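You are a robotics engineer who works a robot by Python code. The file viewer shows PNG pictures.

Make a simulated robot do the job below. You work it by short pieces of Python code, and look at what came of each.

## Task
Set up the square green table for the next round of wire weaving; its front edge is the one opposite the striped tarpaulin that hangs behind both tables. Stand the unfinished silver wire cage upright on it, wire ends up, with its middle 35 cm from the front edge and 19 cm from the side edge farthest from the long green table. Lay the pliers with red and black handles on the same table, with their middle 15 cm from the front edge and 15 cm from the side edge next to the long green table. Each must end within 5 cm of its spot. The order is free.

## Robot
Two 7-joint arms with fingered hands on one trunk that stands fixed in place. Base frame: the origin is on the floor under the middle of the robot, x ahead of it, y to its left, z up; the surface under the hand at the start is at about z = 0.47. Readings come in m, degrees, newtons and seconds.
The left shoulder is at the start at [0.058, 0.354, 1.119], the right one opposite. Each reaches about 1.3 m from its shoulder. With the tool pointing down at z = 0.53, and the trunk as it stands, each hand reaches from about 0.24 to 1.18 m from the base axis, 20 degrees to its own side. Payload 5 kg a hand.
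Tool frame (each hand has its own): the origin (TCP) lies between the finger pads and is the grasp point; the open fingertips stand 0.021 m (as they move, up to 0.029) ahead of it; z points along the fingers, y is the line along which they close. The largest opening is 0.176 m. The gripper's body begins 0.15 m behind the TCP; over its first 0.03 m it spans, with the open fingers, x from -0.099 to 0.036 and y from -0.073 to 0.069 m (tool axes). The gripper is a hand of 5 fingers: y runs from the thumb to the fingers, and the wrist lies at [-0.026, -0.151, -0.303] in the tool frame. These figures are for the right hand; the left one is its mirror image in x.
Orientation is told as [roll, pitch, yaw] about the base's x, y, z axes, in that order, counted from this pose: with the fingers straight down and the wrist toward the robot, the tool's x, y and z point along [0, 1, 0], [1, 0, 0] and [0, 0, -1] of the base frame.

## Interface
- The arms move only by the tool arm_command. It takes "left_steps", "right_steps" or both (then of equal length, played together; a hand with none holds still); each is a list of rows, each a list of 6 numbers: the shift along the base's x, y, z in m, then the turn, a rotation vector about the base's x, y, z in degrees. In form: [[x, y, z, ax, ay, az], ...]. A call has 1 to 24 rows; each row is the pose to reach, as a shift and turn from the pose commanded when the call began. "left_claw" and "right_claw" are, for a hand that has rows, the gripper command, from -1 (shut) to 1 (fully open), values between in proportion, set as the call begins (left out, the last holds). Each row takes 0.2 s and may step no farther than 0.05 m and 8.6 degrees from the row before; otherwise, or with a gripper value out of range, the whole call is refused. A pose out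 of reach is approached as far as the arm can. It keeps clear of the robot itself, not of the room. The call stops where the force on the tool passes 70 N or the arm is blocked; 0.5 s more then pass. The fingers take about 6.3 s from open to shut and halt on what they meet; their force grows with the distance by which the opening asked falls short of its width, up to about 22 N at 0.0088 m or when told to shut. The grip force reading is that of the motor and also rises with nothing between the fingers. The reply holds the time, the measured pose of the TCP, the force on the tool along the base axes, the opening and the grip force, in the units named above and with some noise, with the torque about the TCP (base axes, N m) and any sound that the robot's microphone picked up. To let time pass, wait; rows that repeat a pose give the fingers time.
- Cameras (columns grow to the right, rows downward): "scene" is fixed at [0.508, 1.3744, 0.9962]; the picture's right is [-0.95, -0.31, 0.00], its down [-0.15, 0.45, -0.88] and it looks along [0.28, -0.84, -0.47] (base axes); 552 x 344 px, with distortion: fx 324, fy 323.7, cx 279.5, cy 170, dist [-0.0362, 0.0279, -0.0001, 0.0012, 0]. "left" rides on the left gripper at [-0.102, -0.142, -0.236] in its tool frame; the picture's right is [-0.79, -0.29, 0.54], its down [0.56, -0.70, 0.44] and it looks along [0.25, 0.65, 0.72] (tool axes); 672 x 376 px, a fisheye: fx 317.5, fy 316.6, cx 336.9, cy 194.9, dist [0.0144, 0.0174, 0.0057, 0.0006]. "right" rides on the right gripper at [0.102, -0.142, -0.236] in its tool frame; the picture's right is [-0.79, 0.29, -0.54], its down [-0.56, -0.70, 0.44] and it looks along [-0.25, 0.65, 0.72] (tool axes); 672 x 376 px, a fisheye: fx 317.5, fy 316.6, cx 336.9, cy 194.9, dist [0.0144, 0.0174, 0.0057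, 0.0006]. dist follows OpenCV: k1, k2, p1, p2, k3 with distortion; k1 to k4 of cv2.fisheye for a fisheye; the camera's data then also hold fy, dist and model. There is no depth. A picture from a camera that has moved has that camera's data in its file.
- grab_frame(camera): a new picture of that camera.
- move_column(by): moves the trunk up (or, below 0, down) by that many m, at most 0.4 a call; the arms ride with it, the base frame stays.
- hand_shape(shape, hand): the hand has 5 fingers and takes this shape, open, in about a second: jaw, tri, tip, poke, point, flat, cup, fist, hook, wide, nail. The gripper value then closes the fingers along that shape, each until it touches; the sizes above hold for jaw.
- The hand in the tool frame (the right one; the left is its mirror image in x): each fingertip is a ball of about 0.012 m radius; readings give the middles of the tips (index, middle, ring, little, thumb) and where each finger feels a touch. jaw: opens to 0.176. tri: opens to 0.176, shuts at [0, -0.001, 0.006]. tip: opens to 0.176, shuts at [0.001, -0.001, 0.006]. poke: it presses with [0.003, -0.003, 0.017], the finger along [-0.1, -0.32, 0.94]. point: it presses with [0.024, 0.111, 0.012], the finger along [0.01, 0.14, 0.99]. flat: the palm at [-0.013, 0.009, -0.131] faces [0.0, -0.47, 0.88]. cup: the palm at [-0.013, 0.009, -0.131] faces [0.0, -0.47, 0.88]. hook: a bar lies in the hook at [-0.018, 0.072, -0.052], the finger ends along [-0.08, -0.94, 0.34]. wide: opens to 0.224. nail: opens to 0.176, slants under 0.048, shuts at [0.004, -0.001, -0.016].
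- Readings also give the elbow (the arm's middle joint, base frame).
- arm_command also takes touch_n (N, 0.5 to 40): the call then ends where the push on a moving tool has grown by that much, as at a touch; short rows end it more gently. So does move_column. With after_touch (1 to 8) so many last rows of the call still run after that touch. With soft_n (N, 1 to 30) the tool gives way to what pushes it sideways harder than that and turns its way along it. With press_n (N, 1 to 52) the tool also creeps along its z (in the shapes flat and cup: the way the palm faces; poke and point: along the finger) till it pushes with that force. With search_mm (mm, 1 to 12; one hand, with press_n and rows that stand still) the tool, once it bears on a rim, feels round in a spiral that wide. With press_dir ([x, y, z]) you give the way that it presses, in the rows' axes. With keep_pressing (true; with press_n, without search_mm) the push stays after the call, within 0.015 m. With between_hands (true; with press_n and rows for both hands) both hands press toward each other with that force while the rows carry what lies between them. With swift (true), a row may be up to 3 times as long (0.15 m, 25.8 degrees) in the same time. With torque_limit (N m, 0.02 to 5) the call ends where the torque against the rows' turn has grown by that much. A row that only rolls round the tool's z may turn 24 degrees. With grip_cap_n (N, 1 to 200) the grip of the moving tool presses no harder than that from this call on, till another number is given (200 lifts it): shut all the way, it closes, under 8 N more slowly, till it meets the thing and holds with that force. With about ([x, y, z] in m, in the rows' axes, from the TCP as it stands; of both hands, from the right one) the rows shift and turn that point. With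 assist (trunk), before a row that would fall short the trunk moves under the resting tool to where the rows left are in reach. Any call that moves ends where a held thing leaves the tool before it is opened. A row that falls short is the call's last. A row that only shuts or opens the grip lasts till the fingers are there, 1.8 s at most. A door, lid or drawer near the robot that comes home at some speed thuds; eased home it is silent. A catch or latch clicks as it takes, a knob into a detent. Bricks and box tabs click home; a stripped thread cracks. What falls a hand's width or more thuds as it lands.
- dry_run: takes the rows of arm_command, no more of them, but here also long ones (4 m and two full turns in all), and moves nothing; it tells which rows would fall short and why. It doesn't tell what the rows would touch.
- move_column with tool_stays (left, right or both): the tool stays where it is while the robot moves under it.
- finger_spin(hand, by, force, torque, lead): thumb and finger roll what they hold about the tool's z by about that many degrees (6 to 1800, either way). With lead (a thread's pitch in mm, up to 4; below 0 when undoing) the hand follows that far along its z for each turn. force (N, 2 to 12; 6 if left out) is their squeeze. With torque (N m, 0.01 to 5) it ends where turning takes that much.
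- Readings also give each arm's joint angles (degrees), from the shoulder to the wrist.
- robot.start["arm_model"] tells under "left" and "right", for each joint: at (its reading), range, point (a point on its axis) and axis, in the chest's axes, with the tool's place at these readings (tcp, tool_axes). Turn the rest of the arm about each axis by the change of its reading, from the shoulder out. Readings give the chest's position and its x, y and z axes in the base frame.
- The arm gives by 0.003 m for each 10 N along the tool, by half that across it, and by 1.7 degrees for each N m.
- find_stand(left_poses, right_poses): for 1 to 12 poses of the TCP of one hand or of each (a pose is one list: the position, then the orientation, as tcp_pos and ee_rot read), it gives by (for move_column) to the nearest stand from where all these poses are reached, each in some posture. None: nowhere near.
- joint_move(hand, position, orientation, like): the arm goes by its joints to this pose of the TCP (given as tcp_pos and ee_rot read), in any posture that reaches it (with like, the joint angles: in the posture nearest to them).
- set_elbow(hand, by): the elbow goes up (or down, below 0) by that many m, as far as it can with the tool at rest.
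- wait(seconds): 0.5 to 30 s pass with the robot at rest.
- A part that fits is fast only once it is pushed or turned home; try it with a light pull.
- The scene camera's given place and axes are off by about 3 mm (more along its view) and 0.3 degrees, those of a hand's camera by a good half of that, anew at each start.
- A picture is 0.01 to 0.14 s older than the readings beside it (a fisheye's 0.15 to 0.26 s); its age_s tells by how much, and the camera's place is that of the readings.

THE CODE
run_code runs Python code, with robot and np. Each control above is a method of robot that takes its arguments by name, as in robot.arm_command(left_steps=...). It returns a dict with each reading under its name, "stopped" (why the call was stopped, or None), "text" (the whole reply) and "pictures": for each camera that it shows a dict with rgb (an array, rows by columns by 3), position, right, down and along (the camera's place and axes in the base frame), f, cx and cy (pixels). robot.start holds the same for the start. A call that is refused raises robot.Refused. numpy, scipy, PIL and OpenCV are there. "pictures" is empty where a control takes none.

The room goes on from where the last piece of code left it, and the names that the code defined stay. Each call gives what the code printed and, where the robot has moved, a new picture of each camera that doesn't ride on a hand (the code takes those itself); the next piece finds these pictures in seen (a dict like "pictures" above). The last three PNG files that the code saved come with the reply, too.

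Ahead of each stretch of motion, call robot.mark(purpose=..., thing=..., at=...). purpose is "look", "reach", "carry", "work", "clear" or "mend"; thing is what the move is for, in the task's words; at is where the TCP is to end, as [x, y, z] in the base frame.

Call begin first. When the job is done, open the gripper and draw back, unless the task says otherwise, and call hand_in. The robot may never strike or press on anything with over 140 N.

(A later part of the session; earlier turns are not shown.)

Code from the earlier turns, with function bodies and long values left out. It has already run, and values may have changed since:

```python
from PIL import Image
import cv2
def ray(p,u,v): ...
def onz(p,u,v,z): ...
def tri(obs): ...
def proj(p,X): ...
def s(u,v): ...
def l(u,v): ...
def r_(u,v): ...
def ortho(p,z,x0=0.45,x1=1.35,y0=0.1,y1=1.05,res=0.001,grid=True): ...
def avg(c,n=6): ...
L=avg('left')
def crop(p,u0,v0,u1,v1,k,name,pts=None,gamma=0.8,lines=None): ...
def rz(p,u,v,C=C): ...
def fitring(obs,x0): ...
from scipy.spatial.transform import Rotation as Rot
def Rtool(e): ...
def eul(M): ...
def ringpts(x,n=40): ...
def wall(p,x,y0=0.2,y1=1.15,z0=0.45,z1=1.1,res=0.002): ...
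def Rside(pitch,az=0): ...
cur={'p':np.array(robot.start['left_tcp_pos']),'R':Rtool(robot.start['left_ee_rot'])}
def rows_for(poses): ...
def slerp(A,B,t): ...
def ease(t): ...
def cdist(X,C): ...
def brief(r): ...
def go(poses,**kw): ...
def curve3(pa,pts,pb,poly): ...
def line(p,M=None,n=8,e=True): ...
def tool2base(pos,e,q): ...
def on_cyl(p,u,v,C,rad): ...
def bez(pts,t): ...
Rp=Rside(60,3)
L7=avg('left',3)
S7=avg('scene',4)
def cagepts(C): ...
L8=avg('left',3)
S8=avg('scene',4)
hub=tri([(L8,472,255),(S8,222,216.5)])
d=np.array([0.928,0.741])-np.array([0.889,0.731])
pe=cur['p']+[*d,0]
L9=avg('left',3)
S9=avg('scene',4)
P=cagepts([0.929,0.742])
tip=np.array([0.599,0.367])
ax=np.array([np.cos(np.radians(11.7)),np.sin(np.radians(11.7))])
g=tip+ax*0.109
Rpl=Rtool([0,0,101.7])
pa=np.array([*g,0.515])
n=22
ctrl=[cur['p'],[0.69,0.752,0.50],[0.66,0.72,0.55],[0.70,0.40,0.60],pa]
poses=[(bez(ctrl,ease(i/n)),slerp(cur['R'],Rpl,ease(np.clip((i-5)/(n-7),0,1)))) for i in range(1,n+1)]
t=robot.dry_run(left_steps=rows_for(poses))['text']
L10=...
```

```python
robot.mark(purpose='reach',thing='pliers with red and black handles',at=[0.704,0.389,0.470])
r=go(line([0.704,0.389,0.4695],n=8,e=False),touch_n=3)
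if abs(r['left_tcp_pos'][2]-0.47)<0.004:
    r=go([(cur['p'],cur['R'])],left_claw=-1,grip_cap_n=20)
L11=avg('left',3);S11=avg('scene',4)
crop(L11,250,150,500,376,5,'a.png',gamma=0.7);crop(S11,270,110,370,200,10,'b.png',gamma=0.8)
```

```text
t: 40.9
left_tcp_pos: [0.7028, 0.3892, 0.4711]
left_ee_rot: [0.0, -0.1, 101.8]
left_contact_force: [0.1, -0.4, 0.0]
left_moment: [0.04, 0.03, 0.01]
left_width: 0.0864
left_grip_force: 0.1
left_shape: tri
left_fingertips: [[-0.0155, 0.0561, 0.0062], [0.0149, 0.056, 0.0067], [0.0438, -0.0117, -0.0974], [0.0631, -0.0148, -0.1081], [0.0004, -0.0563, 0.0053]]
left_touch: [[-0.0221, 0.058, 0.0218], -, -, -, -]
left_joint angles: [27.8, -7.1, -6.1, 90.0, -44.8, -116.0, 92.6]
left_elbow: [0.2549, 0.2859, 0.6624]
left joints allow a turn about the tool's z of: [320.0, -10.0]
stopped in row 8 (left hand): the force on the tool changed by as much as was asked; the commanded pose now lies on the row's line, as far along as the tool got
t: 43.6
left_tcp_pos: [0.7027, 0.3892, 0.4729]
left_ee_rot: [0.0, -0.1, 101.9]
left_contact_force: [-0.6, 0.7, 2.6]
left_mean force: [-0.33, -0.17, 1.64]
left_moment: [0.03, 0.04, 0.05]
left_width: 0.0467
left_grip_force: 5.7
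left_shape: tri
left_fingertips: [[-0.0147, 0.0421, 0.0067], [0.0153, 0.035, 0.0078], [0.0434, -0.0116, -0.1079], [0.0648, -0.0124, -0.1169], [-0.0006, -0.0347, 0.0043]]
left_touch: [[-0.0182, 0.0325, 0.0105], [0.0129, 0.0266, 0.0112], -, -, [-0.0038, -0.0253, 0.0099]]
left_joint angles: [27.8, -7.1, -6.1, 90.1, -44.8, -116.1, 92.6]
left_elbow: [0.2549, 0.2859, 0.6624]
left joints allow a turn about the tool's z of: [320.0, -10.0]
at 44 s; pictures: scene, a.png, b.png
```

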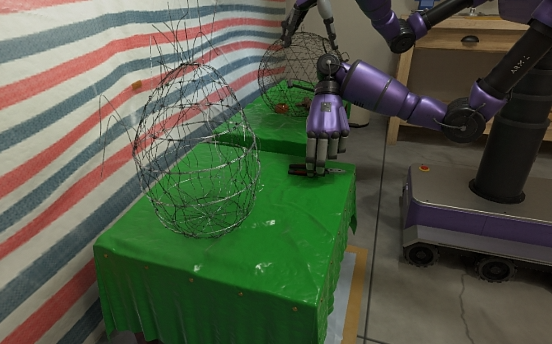

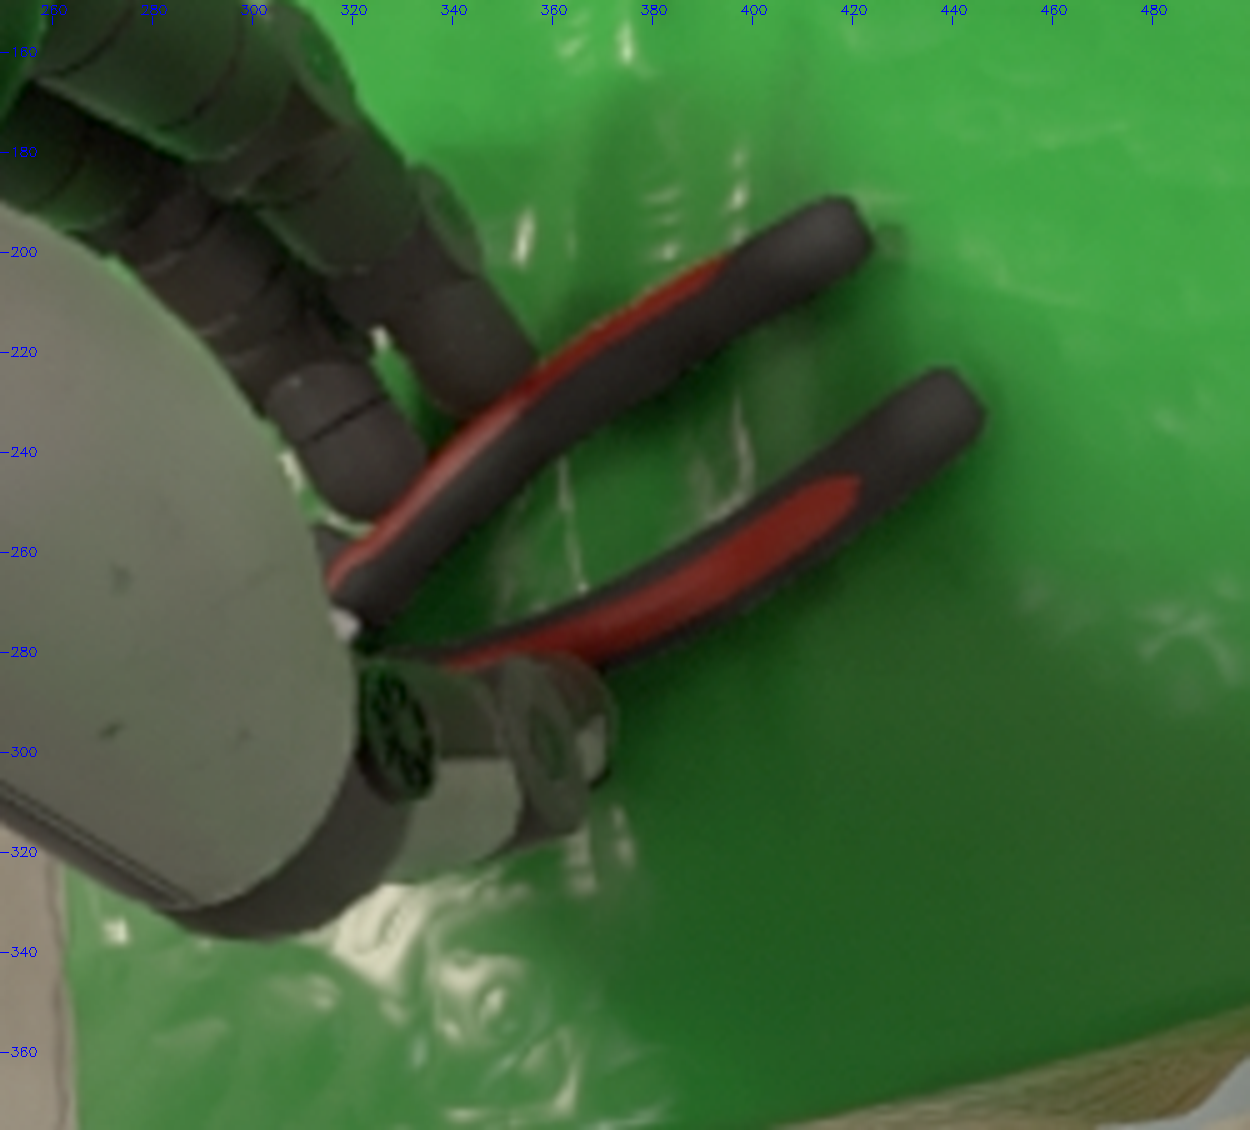

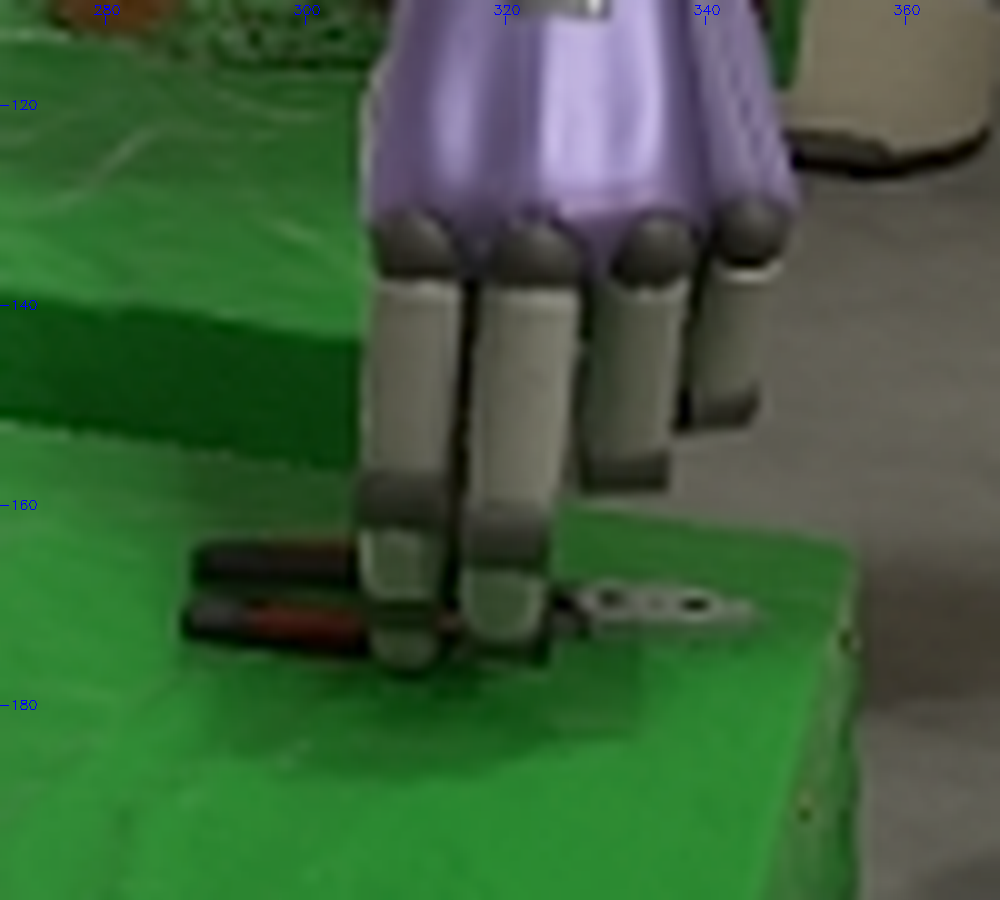

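```python
pgp=cur['p'].copy();print(pgp)
mid=np.array([0.698,0.3885]);dd=np.array([0.730,0.431])-mid
pt=pgp+[*dd,0]
robot.mark(purpose='carry',thing='pliers with red and black handles',at=pt.tolist())
r=go(line(pgp+[0,0,0.014],n=5))
L12=avg('left',3);S12=avg('scene',4)
crop(L12,250,150,500,376,4,'a.png',gamma=0.7);crop(S12,270,110,370,200,10,'b.png',gamma=0.8)
```

```text
[0.7028 0.3892 0.4711]
t: 45.0
left_tcp_pos: [0.7013, 0.3893, 0.4854]
left_ee_rot: [0.4, 0.1, 101.8]
left_contact_force: [0.2, 0.8, 0.3]
left_moment: [0.09, 0.01, 0.0]
left_width: 0.0369
left_grip_force: 0.0
left_shape: tri
left_fingertips: [[-0.0149, 0.0361, 0.0062], [0.0146, 0.0289, 0.0065], [0.0429, -0.0118, -0.0968], [0.0634, -0.0133, -0.1085], [0.0008, -0.0278, 0.0046]]
left_touch: [-, [0.0067, 0.0232, 0.0208], -, -, -]
left_joint angles: [28.1, -8.8, -4.2, 91.2, -47.3, -115.9, 89.8]
left_elbow: [0.2565, 0.2735, 0.6638]
left joints allow a turn about the tool's z of: [320.0, -10.0]
stopped in row 5 (left hand): the held thing left the tool; the commanded pose is now the measured one
at 46 s; pictures: scene, a.png, b.png
```

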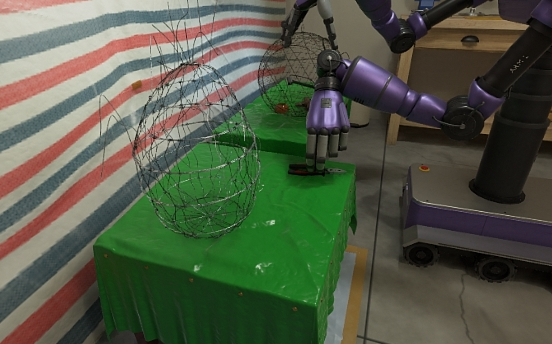

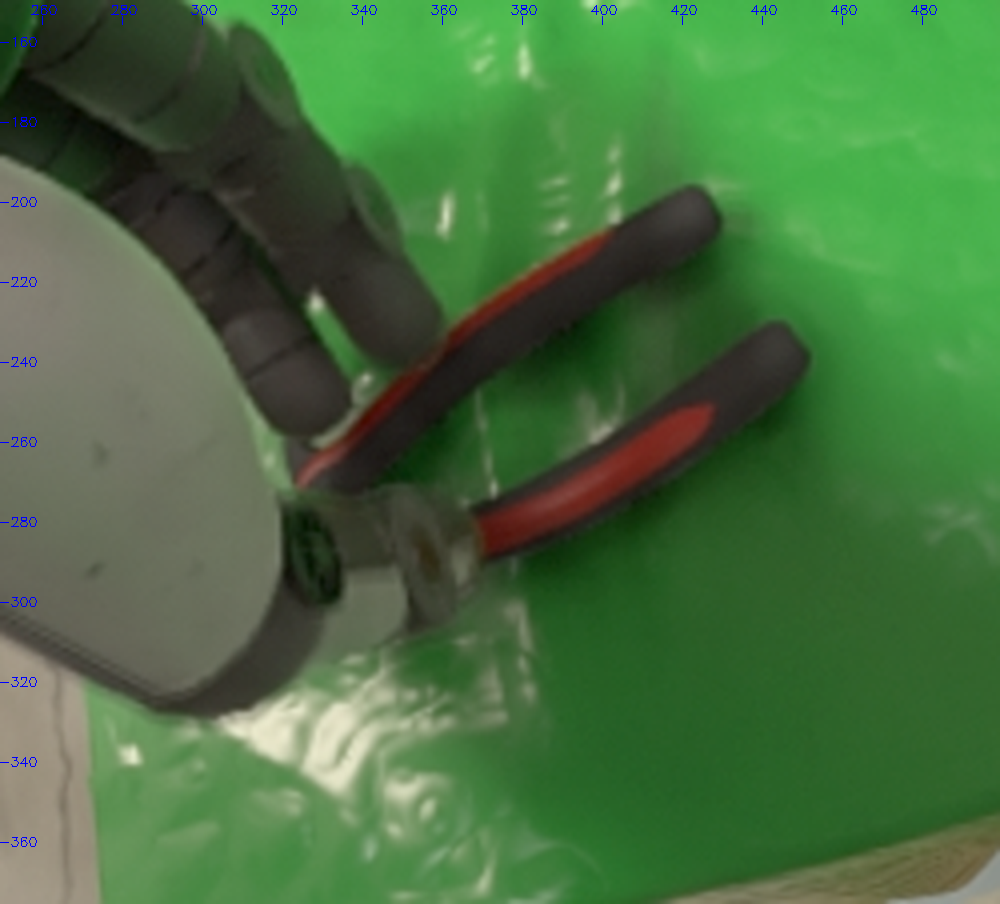

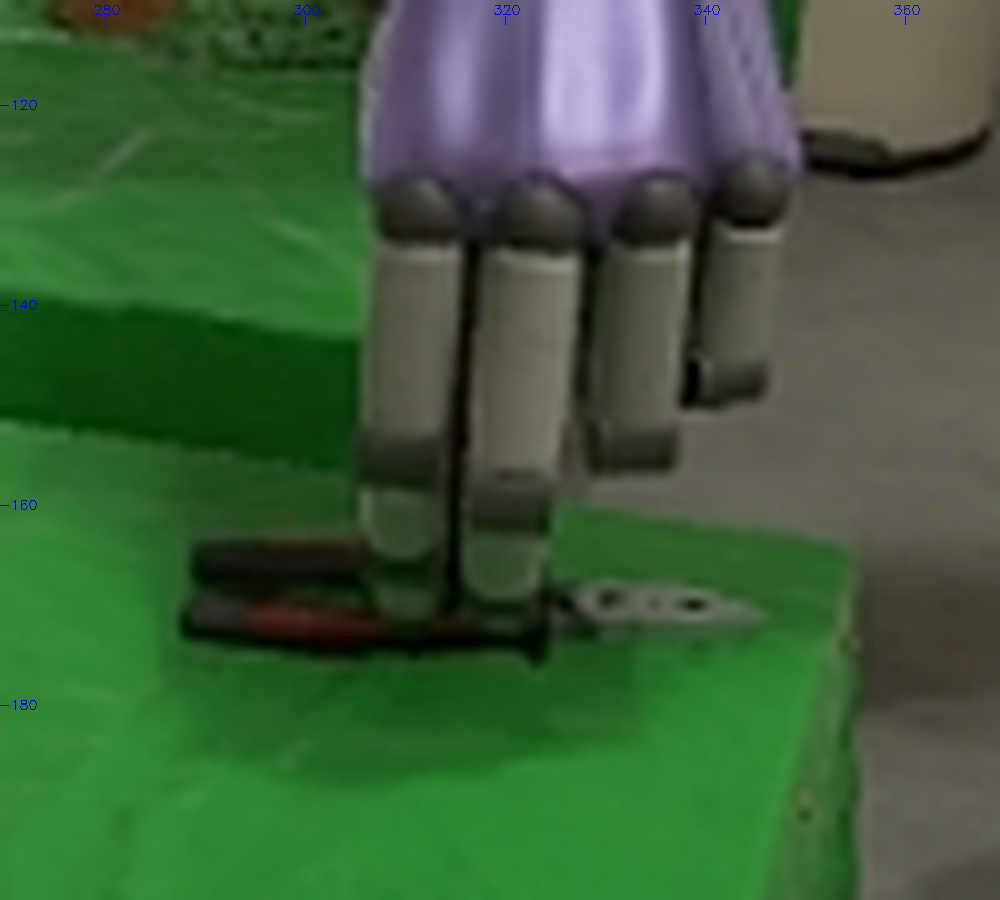

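```python
Image.fromarray(np.hstack([ortho(p,0.460,0.56,0.84,0.3,0.5,0.0004) for p in (L10,L11,L12)])).save('c.png')
Rq=Rot.from_rotvec(np.array([*ax,0])*1.5,degrees=True).as_matrix()@Rpl
print(cur['p'],eul(cur['R']),eul(Rq))
print(robot.dry_run(left_steps=rows_for([(np.array([0.703,0.391,0.470]),Rq),(np.array([0.703,0.391,0.49]),Rq),(np.array([0.735,0.433,0.49]),Rq),(np.array([0.735,0.433,0.47]),Rq)]))['text'])
```

```text
[0.7013 0.3893 0.4854] [  0.4   0.1 101.8] [  0.   -1.5 101.7]
every row is in reach
left fingertips at the last pose, as now bent (base frame): [[0.746, 0.467, 0.464], [0.716, 0.458, 0.463], [0.697, 0.41, 0.566], [0.678, 0.403, 0.577], [0.741, 0.411, 0.464]]
at 46 s; pictures: scene, c.png
```

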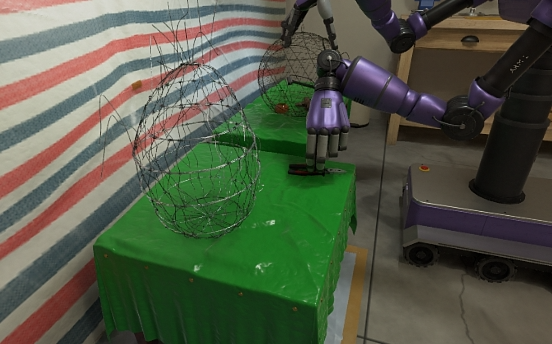

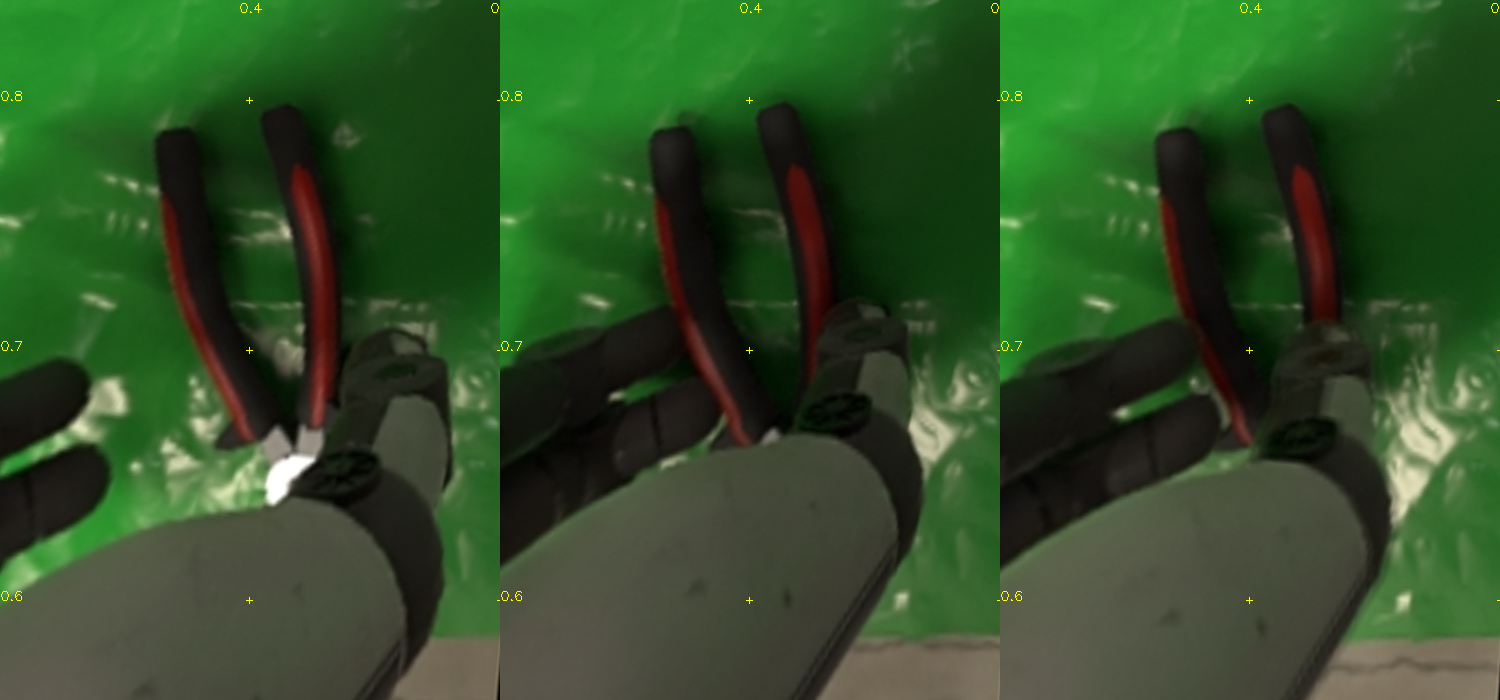

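```python
robot.mark(purpose='mend',thing='pliers with red and black handles',at=[0.704,0.391,0.470])
R_=cur['R']
poses=[(np.array([0.7013+0.0027*min(1,(i+1)/4),0.3893+0.0015*min(1,(i+1)/4),z]),slerp(R_,Rq,min(1,(i+1)/4))) for i,z in enumerate([0.4865,0.487,0.487,0.486,0.484,0.481,0.477,0.474,0.4725])]
r=go(poses,left_claw=-0.18)
r=go([(cur['p'],cur['R'])]*3,press_n=5)
cur['p']=np.array([cur['p'][0],cur['p'][1],r['left_tcp_pos'][2]])
r=go([(cur['p'],cur['R'])],left_claw=-1,grip_cap_n=20,press_n=5)
cur['p']=np.array([cur['p'][0],cur['p'][1],r['left_tcp_pos'][2]])
L13=avg('left',3);S13=avg('scene',4)
crop(L13,250,150,500,376,4,'a.png',gamma=0.7);crop(S13,270,110,370,200,10,'b.png',gamma=0.8)
```

```text
t: 47.9
left_tcp_pos: [0.7044, 0.3901, 0.4734]
left_ee_rot: [0.1, -1.4, 102.0]
left_contact_force: [-1.8, 0.0, 1.2]
left_moment: [-0.14, -0.07, 0.01]
left_width: 0.0709
left_grip_force: 0.0
left_shape: tri
left_fingertips: [[-0.0151, 0.048, 0.0073], [0.0154, 0.0483, 0.0061], [0.0429, -0.0118, -0.0968], [0.0635, -0.0136, -0.1081], [0.0, -0.0497, 0.0052]]
left_touch: [-, -, -, -, [-0.0055, -0.0568, 0.0211]]
left_joint angles: [28.1, -7.1, -6.6, 89.1, -45.7, -116.1, 92.8]
left_elbow: [0.2552, 0.2872, 0.6667]
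left joints allow a turn about the tool's z of: [320.0, -10.0]
t: 48.7
left_tcp_pos: [0.7043, 0.39, 0.4731]
left_ee_rot: [0.1, -1.0, 102.0]
left_contact_force: [0.8, -0.9, 4.2]
left_mean force: [0.7, -1.16, 3.79]
left_moment: [-0.22, -0.12, -0.01]
left_width: 0.0723
left_grip_force: 0.0
left_shape: tri
left_fingertips: [[-0.0151, 0.048, 0.0073], [0.0154, 0.0483, 0.0061], [0.0429, -0.0118, -0.0968], [0.0635, -0.0136, -0.1081], [0.0, -0.0497, 0.0052]]
left_touch: [-, -, -, -, [-0.006, -0.055, 0.0212]]
left_joint angles: [28.1, -7.1, -6.4, 89.3, -45.5, -116.0, 92.8]
left_elbow: [0.2552, 0.2872, 0.6667]
left joints allow a turn about the tool's z of: [320.0, -10.0]
t: 50.6
left_tcp_pos: [0.7042, 0.3901, 0.4732]
left_ee_rot: [-0.1, -1.3, 102.0]
left_contact_force: [-0.3, -0.8, 4.9]
left_moment: [-0.19, -0.07, -0.02]
left_width: 0.0491
left_grip_force: 5.0
left_shape: tri
left_fingertips: [[-0.015, 0.041, 0.0065], [0.0145, 0.0338, 0.0057], [0.0437, -0.0111, -0.1027], [0.063, -0.0129, -0.1127], [0.0, -0.0384, 0.0046]]
left_touch: [[-0.0188, 0.031, 0.0115], [0.0135, 0.024, 0.0101], -, -, [-0.005, -0.036, 0.0174]]
left_joint angles: [28.1, -7.1, -6.5, 89.2, -45.6, -116.0, 92.8]
left_elbow: [0.2552, 0.2872, 0.6667]
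left joints allow a turn about the tool's z of: [320.0, -10.0]
at 51 s; pictures: scene, a.png, b.png
```

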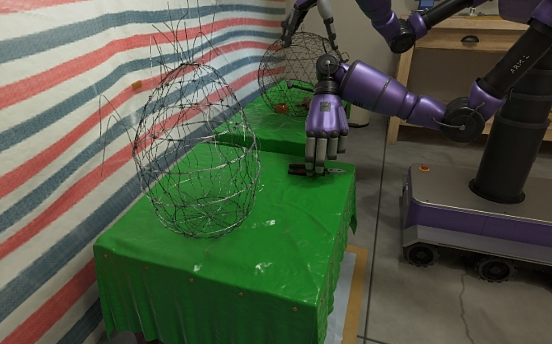

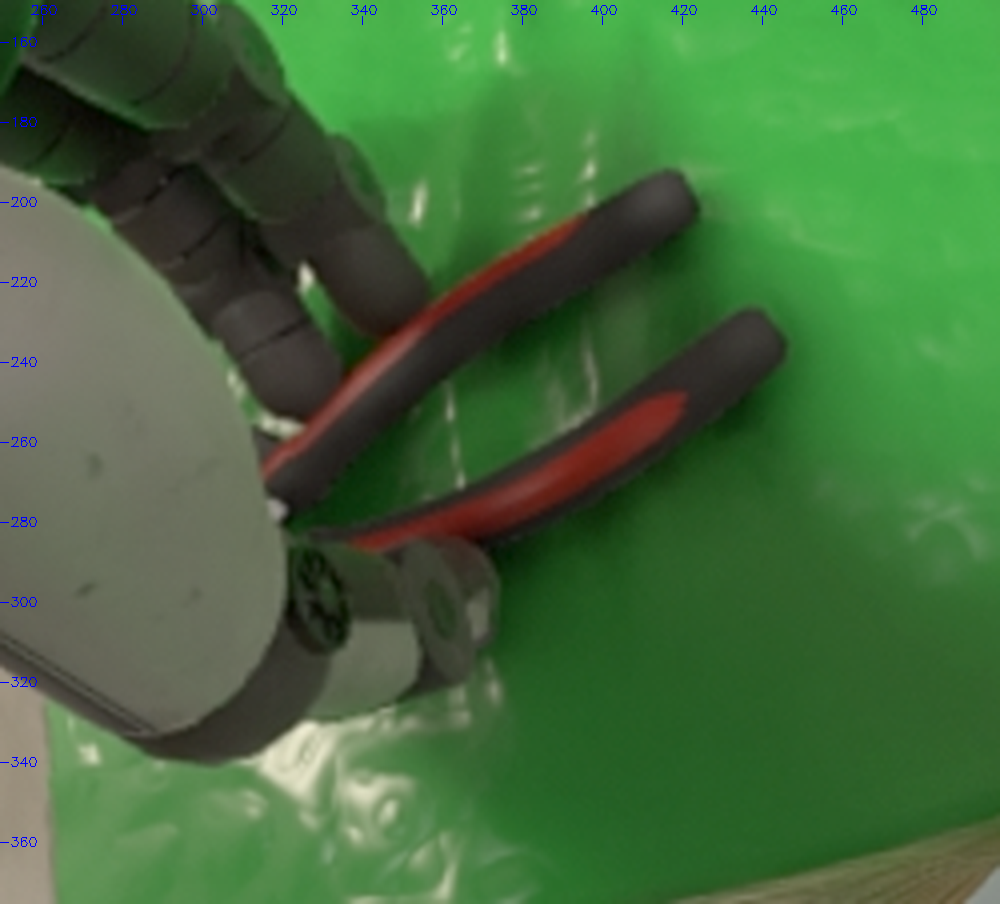

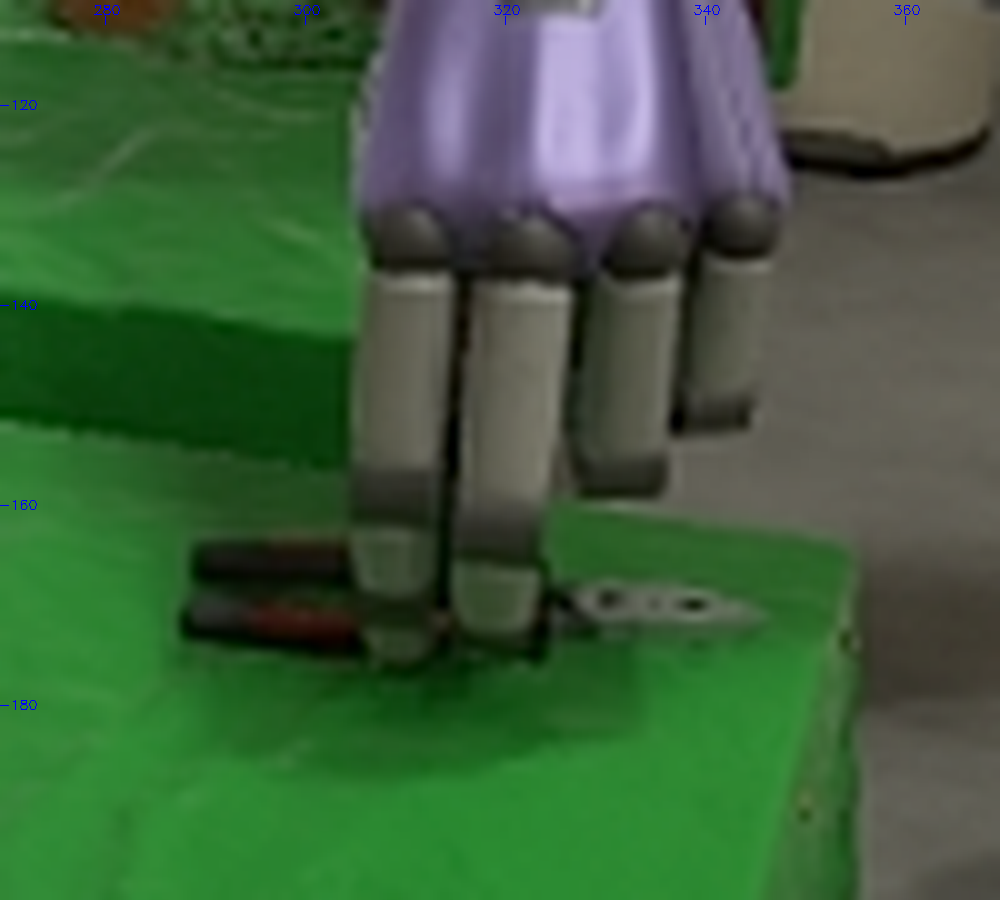

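```python
mid=np.array([0.698,0.389]);dd=np.array([0.730,0.431])-mid
p0=cur['p'].copy();pt=p0+[*dd,0.0005]
robot.mark(purpose='carry',thing='pliers with red and black handles',at=pt.tolist())
n=11;R_=cur['R']
poses=[(p0+[*(dd*ease(i/n)),0.0005],slerp(R_,Rpl,min(1,i/2)*0.85)) for i in range(1,n+1)]
r=go(poses)
L14=avg('left',3);S14=avg('scene',4)
Image.fromarray(np.hstack([ortho(p,0.459,0.56,0.86,0.27,0.53,0.0004) for p in (L14,S14)])).save('c.png')
crop(S14,250,110,370,200,8,'b.png',gamma=0.8)
```

```text
t: 53.2
left_tcp_pos: [0.7357, 0.433, 0.4721]
left_ee_rot: [0.2, -0.2, 102.2]
left_contact_force: [-3.5, -2.9, 4.5]
left_moment: [-0.02, 0.05, -0.01]
left_width: 0.0487
left_grip_force: 4.9
left_shape: tri
left_fingertips: [[-0.0152, 0.0399, 0.0074], [0.0142, 0.0328, 0.0054], [0.0431, -0.0107, -0.1025], [0.0644, -0.0128, -0.1141], [0.0, -0.0384, 0.0046]]
left_touch: [[-0.0169, 0.0302, 0.0107], [0.0127, 0.023, 0.0114], -, -, [-0.0022, -0.0283, 0.01]]
left_joint angles: [31.7, -1.5, -7.0, 85.4, -37.9, -115.9, 94.4]
left_elbow: [0.288, 0.3403, 0.6758]
left joints allow a turn about the tool's z of: [300.0, -30.0]
at 53 s; pictures: scene, c.png, b.png
```

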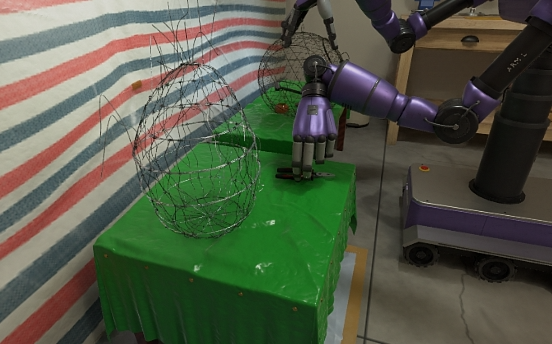

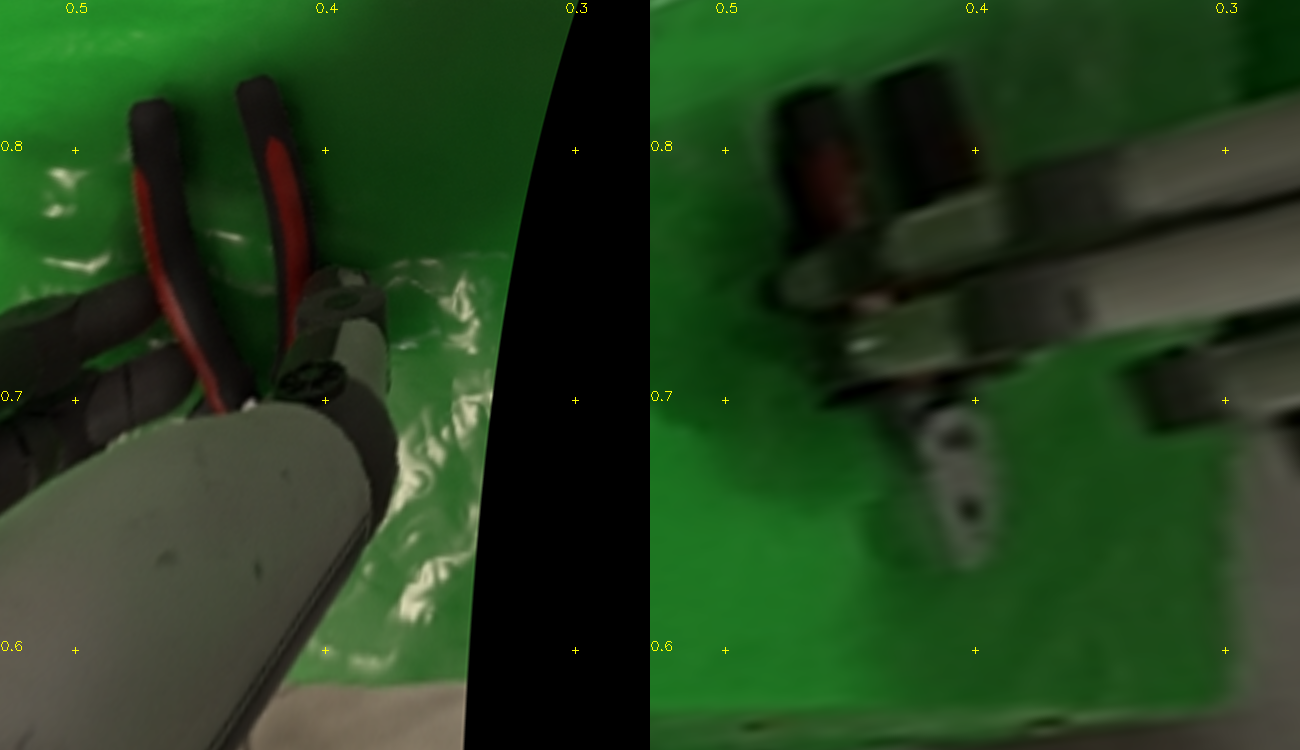

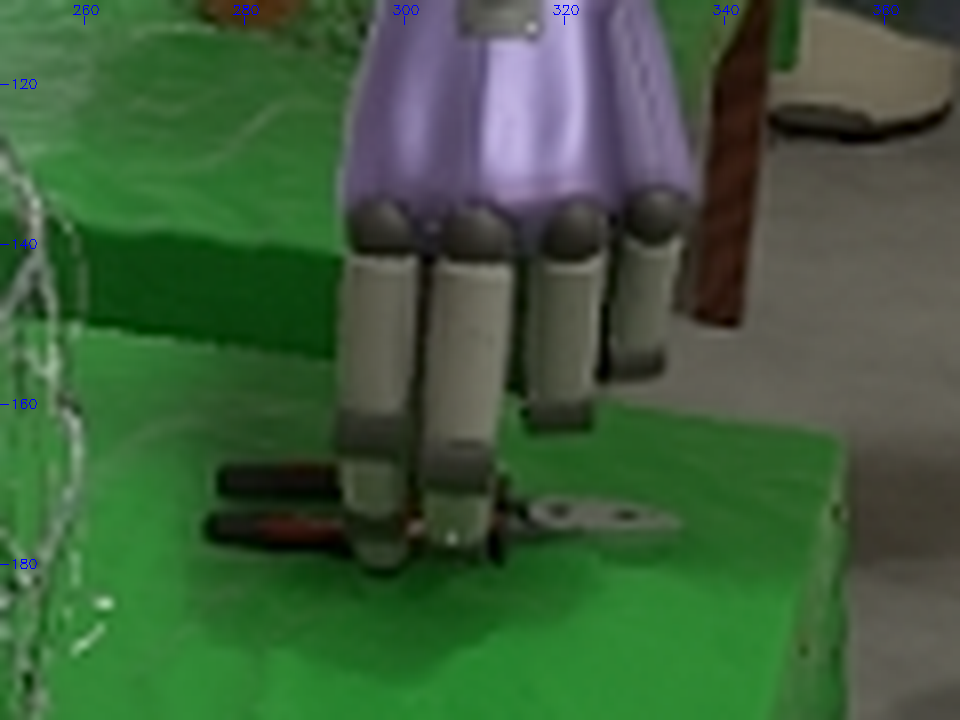

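```python
pe=np.array([0.62,0.45,0.66]);Re=Rside(72,5)
n=14;p0=cur['p'].copy();R_=cur['R'];ctrl=[p0+[0,0,0.003],p0+[0,0,0.11],pe]
poses=[(p0+[0,0,0.001],R_),(p0+[0,0,0.002],R_),(p0+[0,0,0.003],R_)]+[(bez(ctrl,ease(i/n)),slerp(R_,Re,ease(np.clip((i-2)/(n-2),0,1)))) for i in range(1,n+1)]
t=robot.dry_run(left_steps=rows_for(poses))['text'];print(t)
if t.startswith('every row'):
    robot.mark(purpose='clear',thing='pliers with red and black handles',at=pe.tolist())
    r=go(poses,left_claw=1)
    S15=avg('scene',4);R15=avg('right',4);L15=avg('left',3)
    a=ortho(R15,0.455,0.53,1.15,0.22,1.0,0.001);b=ortho(S15,0.453,0.53,1.15,0.22,1.0,0.001)
    for im in (a,b):
        for x,y in [(0.729,0.431),(0.929,0.742)]:
            c=(int((1.0-y)*1000),int((1.15-x)*1000));cv2.circle(im,c,50,(255,0,255),1);cv2.circle(im,c,2,(255,0,255),-1)
    Image.fromarray(np.hstack([a,b])).save('c.png')
    crop(S15,60,0,460,344,4,'b.png',gamma=0.9)
```

```text
every row is in reach
left fingertips at the last pose, as now bent (base frame): [[0.634, 0.491, 0.655], [0.606, 0.482, 0.647], [0.55, 0.432, 0.742], [0.526, 0.428, 0.746], [0.626, 0.412, 0.653]]
t: 57.3
left_tcp_pos: [0.622, 0.4508, 0.6565]
left_ee_rot: [-18.2, -0.1, 95.0]
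left_contact_force: [1.0, -0.7, 0.1]
left_moment: [-0.02, 0.04, 0.01]
left_width: 0.1752
left_grip_force: 0.1
left_shape: tri
left_fingertips: [[-0.0149, 0.099, 0.0065], [0.0151, 0.1016, 0.0061], [0.0441, -0.0128, -0.0967], [0.0638, -0.0136, -0.1069], [0.0, -0.1017, 0.0042]]
left_joint angles: [16.5, -5.1, -5.9, 128.9, -50.2, -115.3, 76.1]
left_elbow: [0.161, 0.3057, 0.6317]
left joints allow a turn about the tool's z of: [360.0, -20.0]
at 57 s; pictures: scene, c.png, b.png
```

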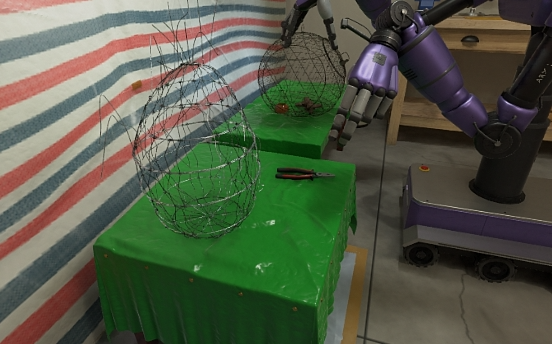

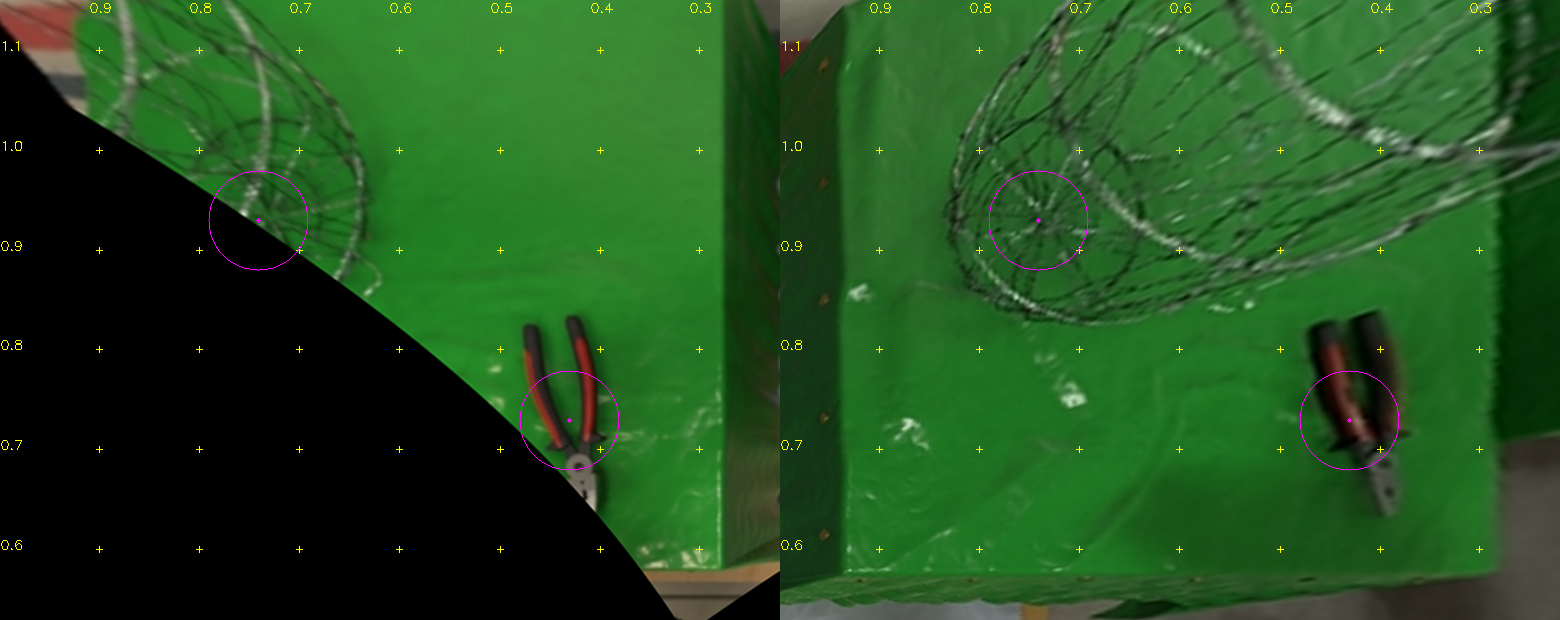

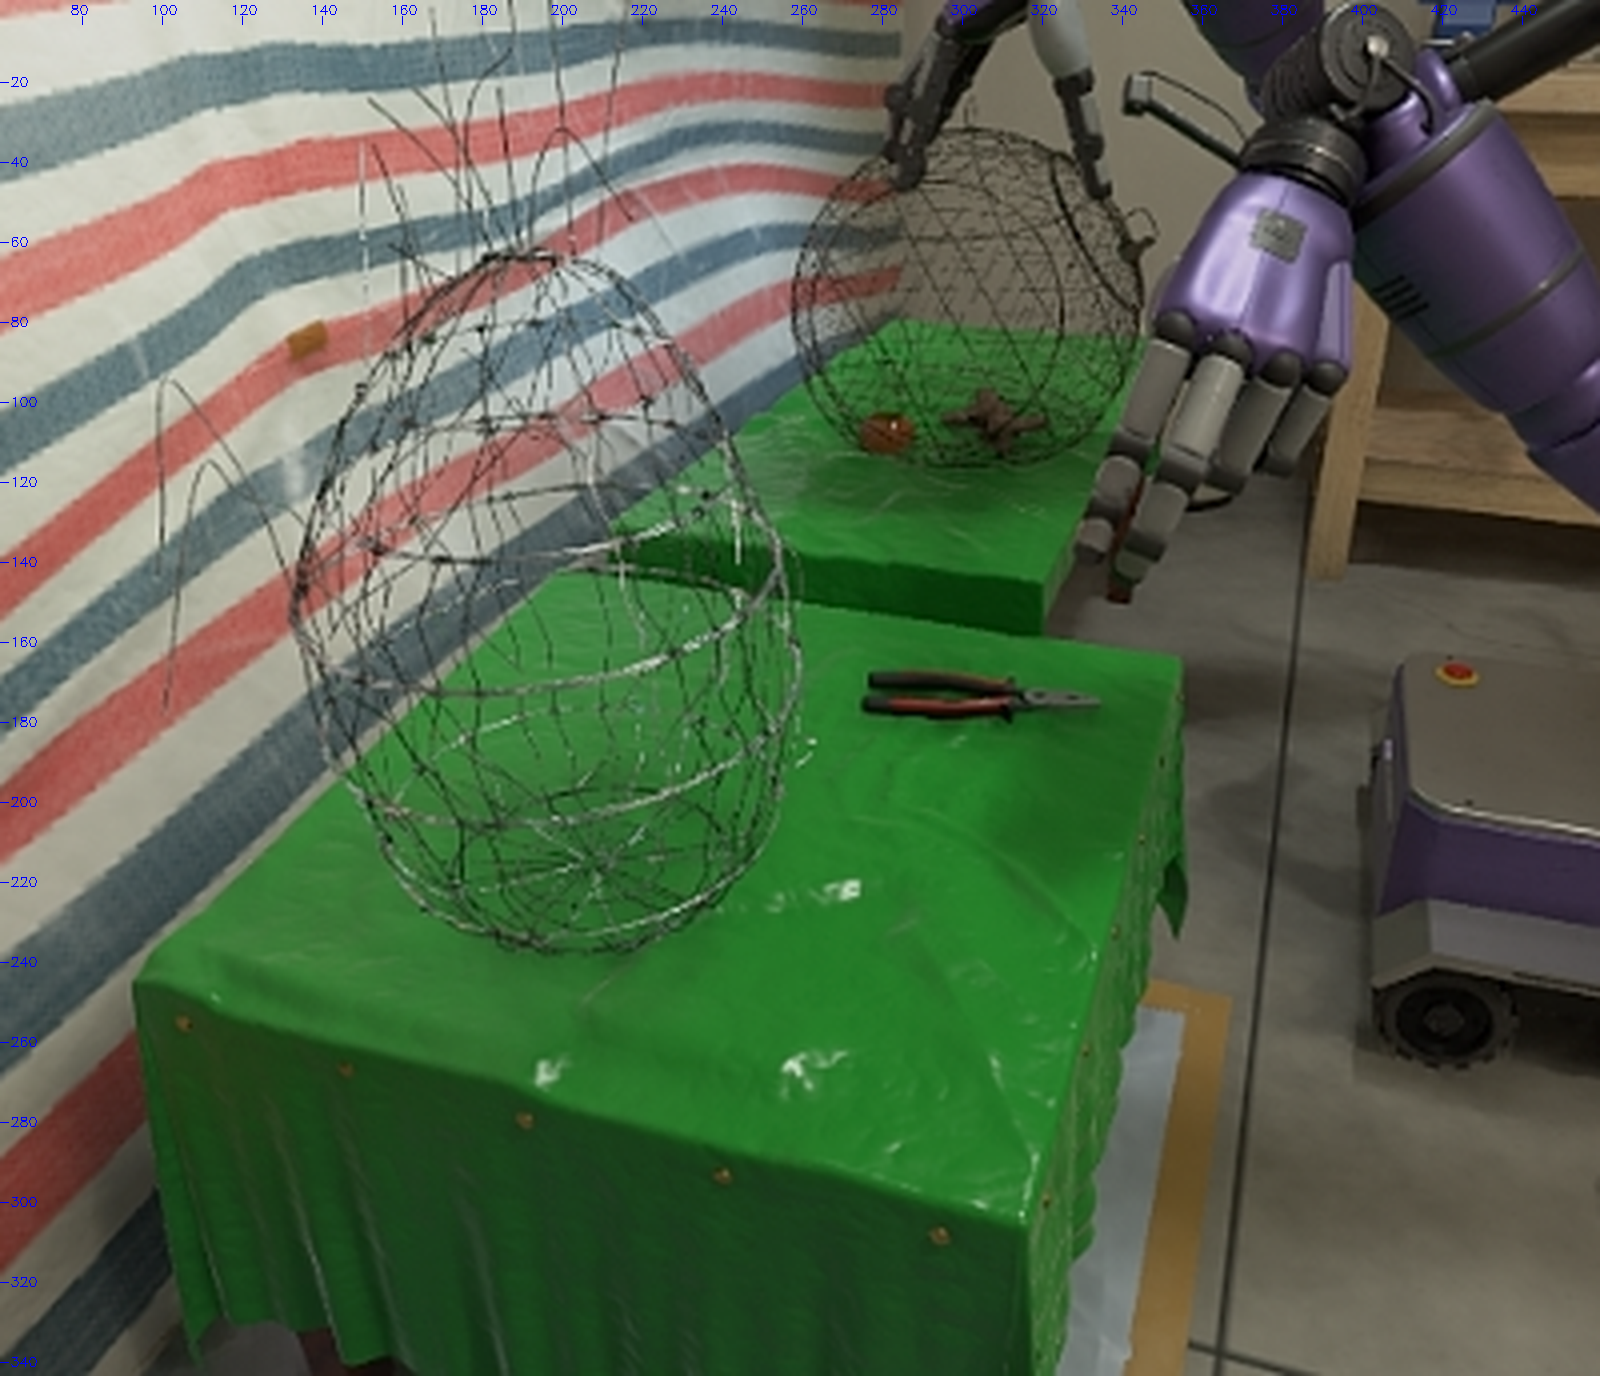

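Request:
hand_in()

```text
Handed in.
```

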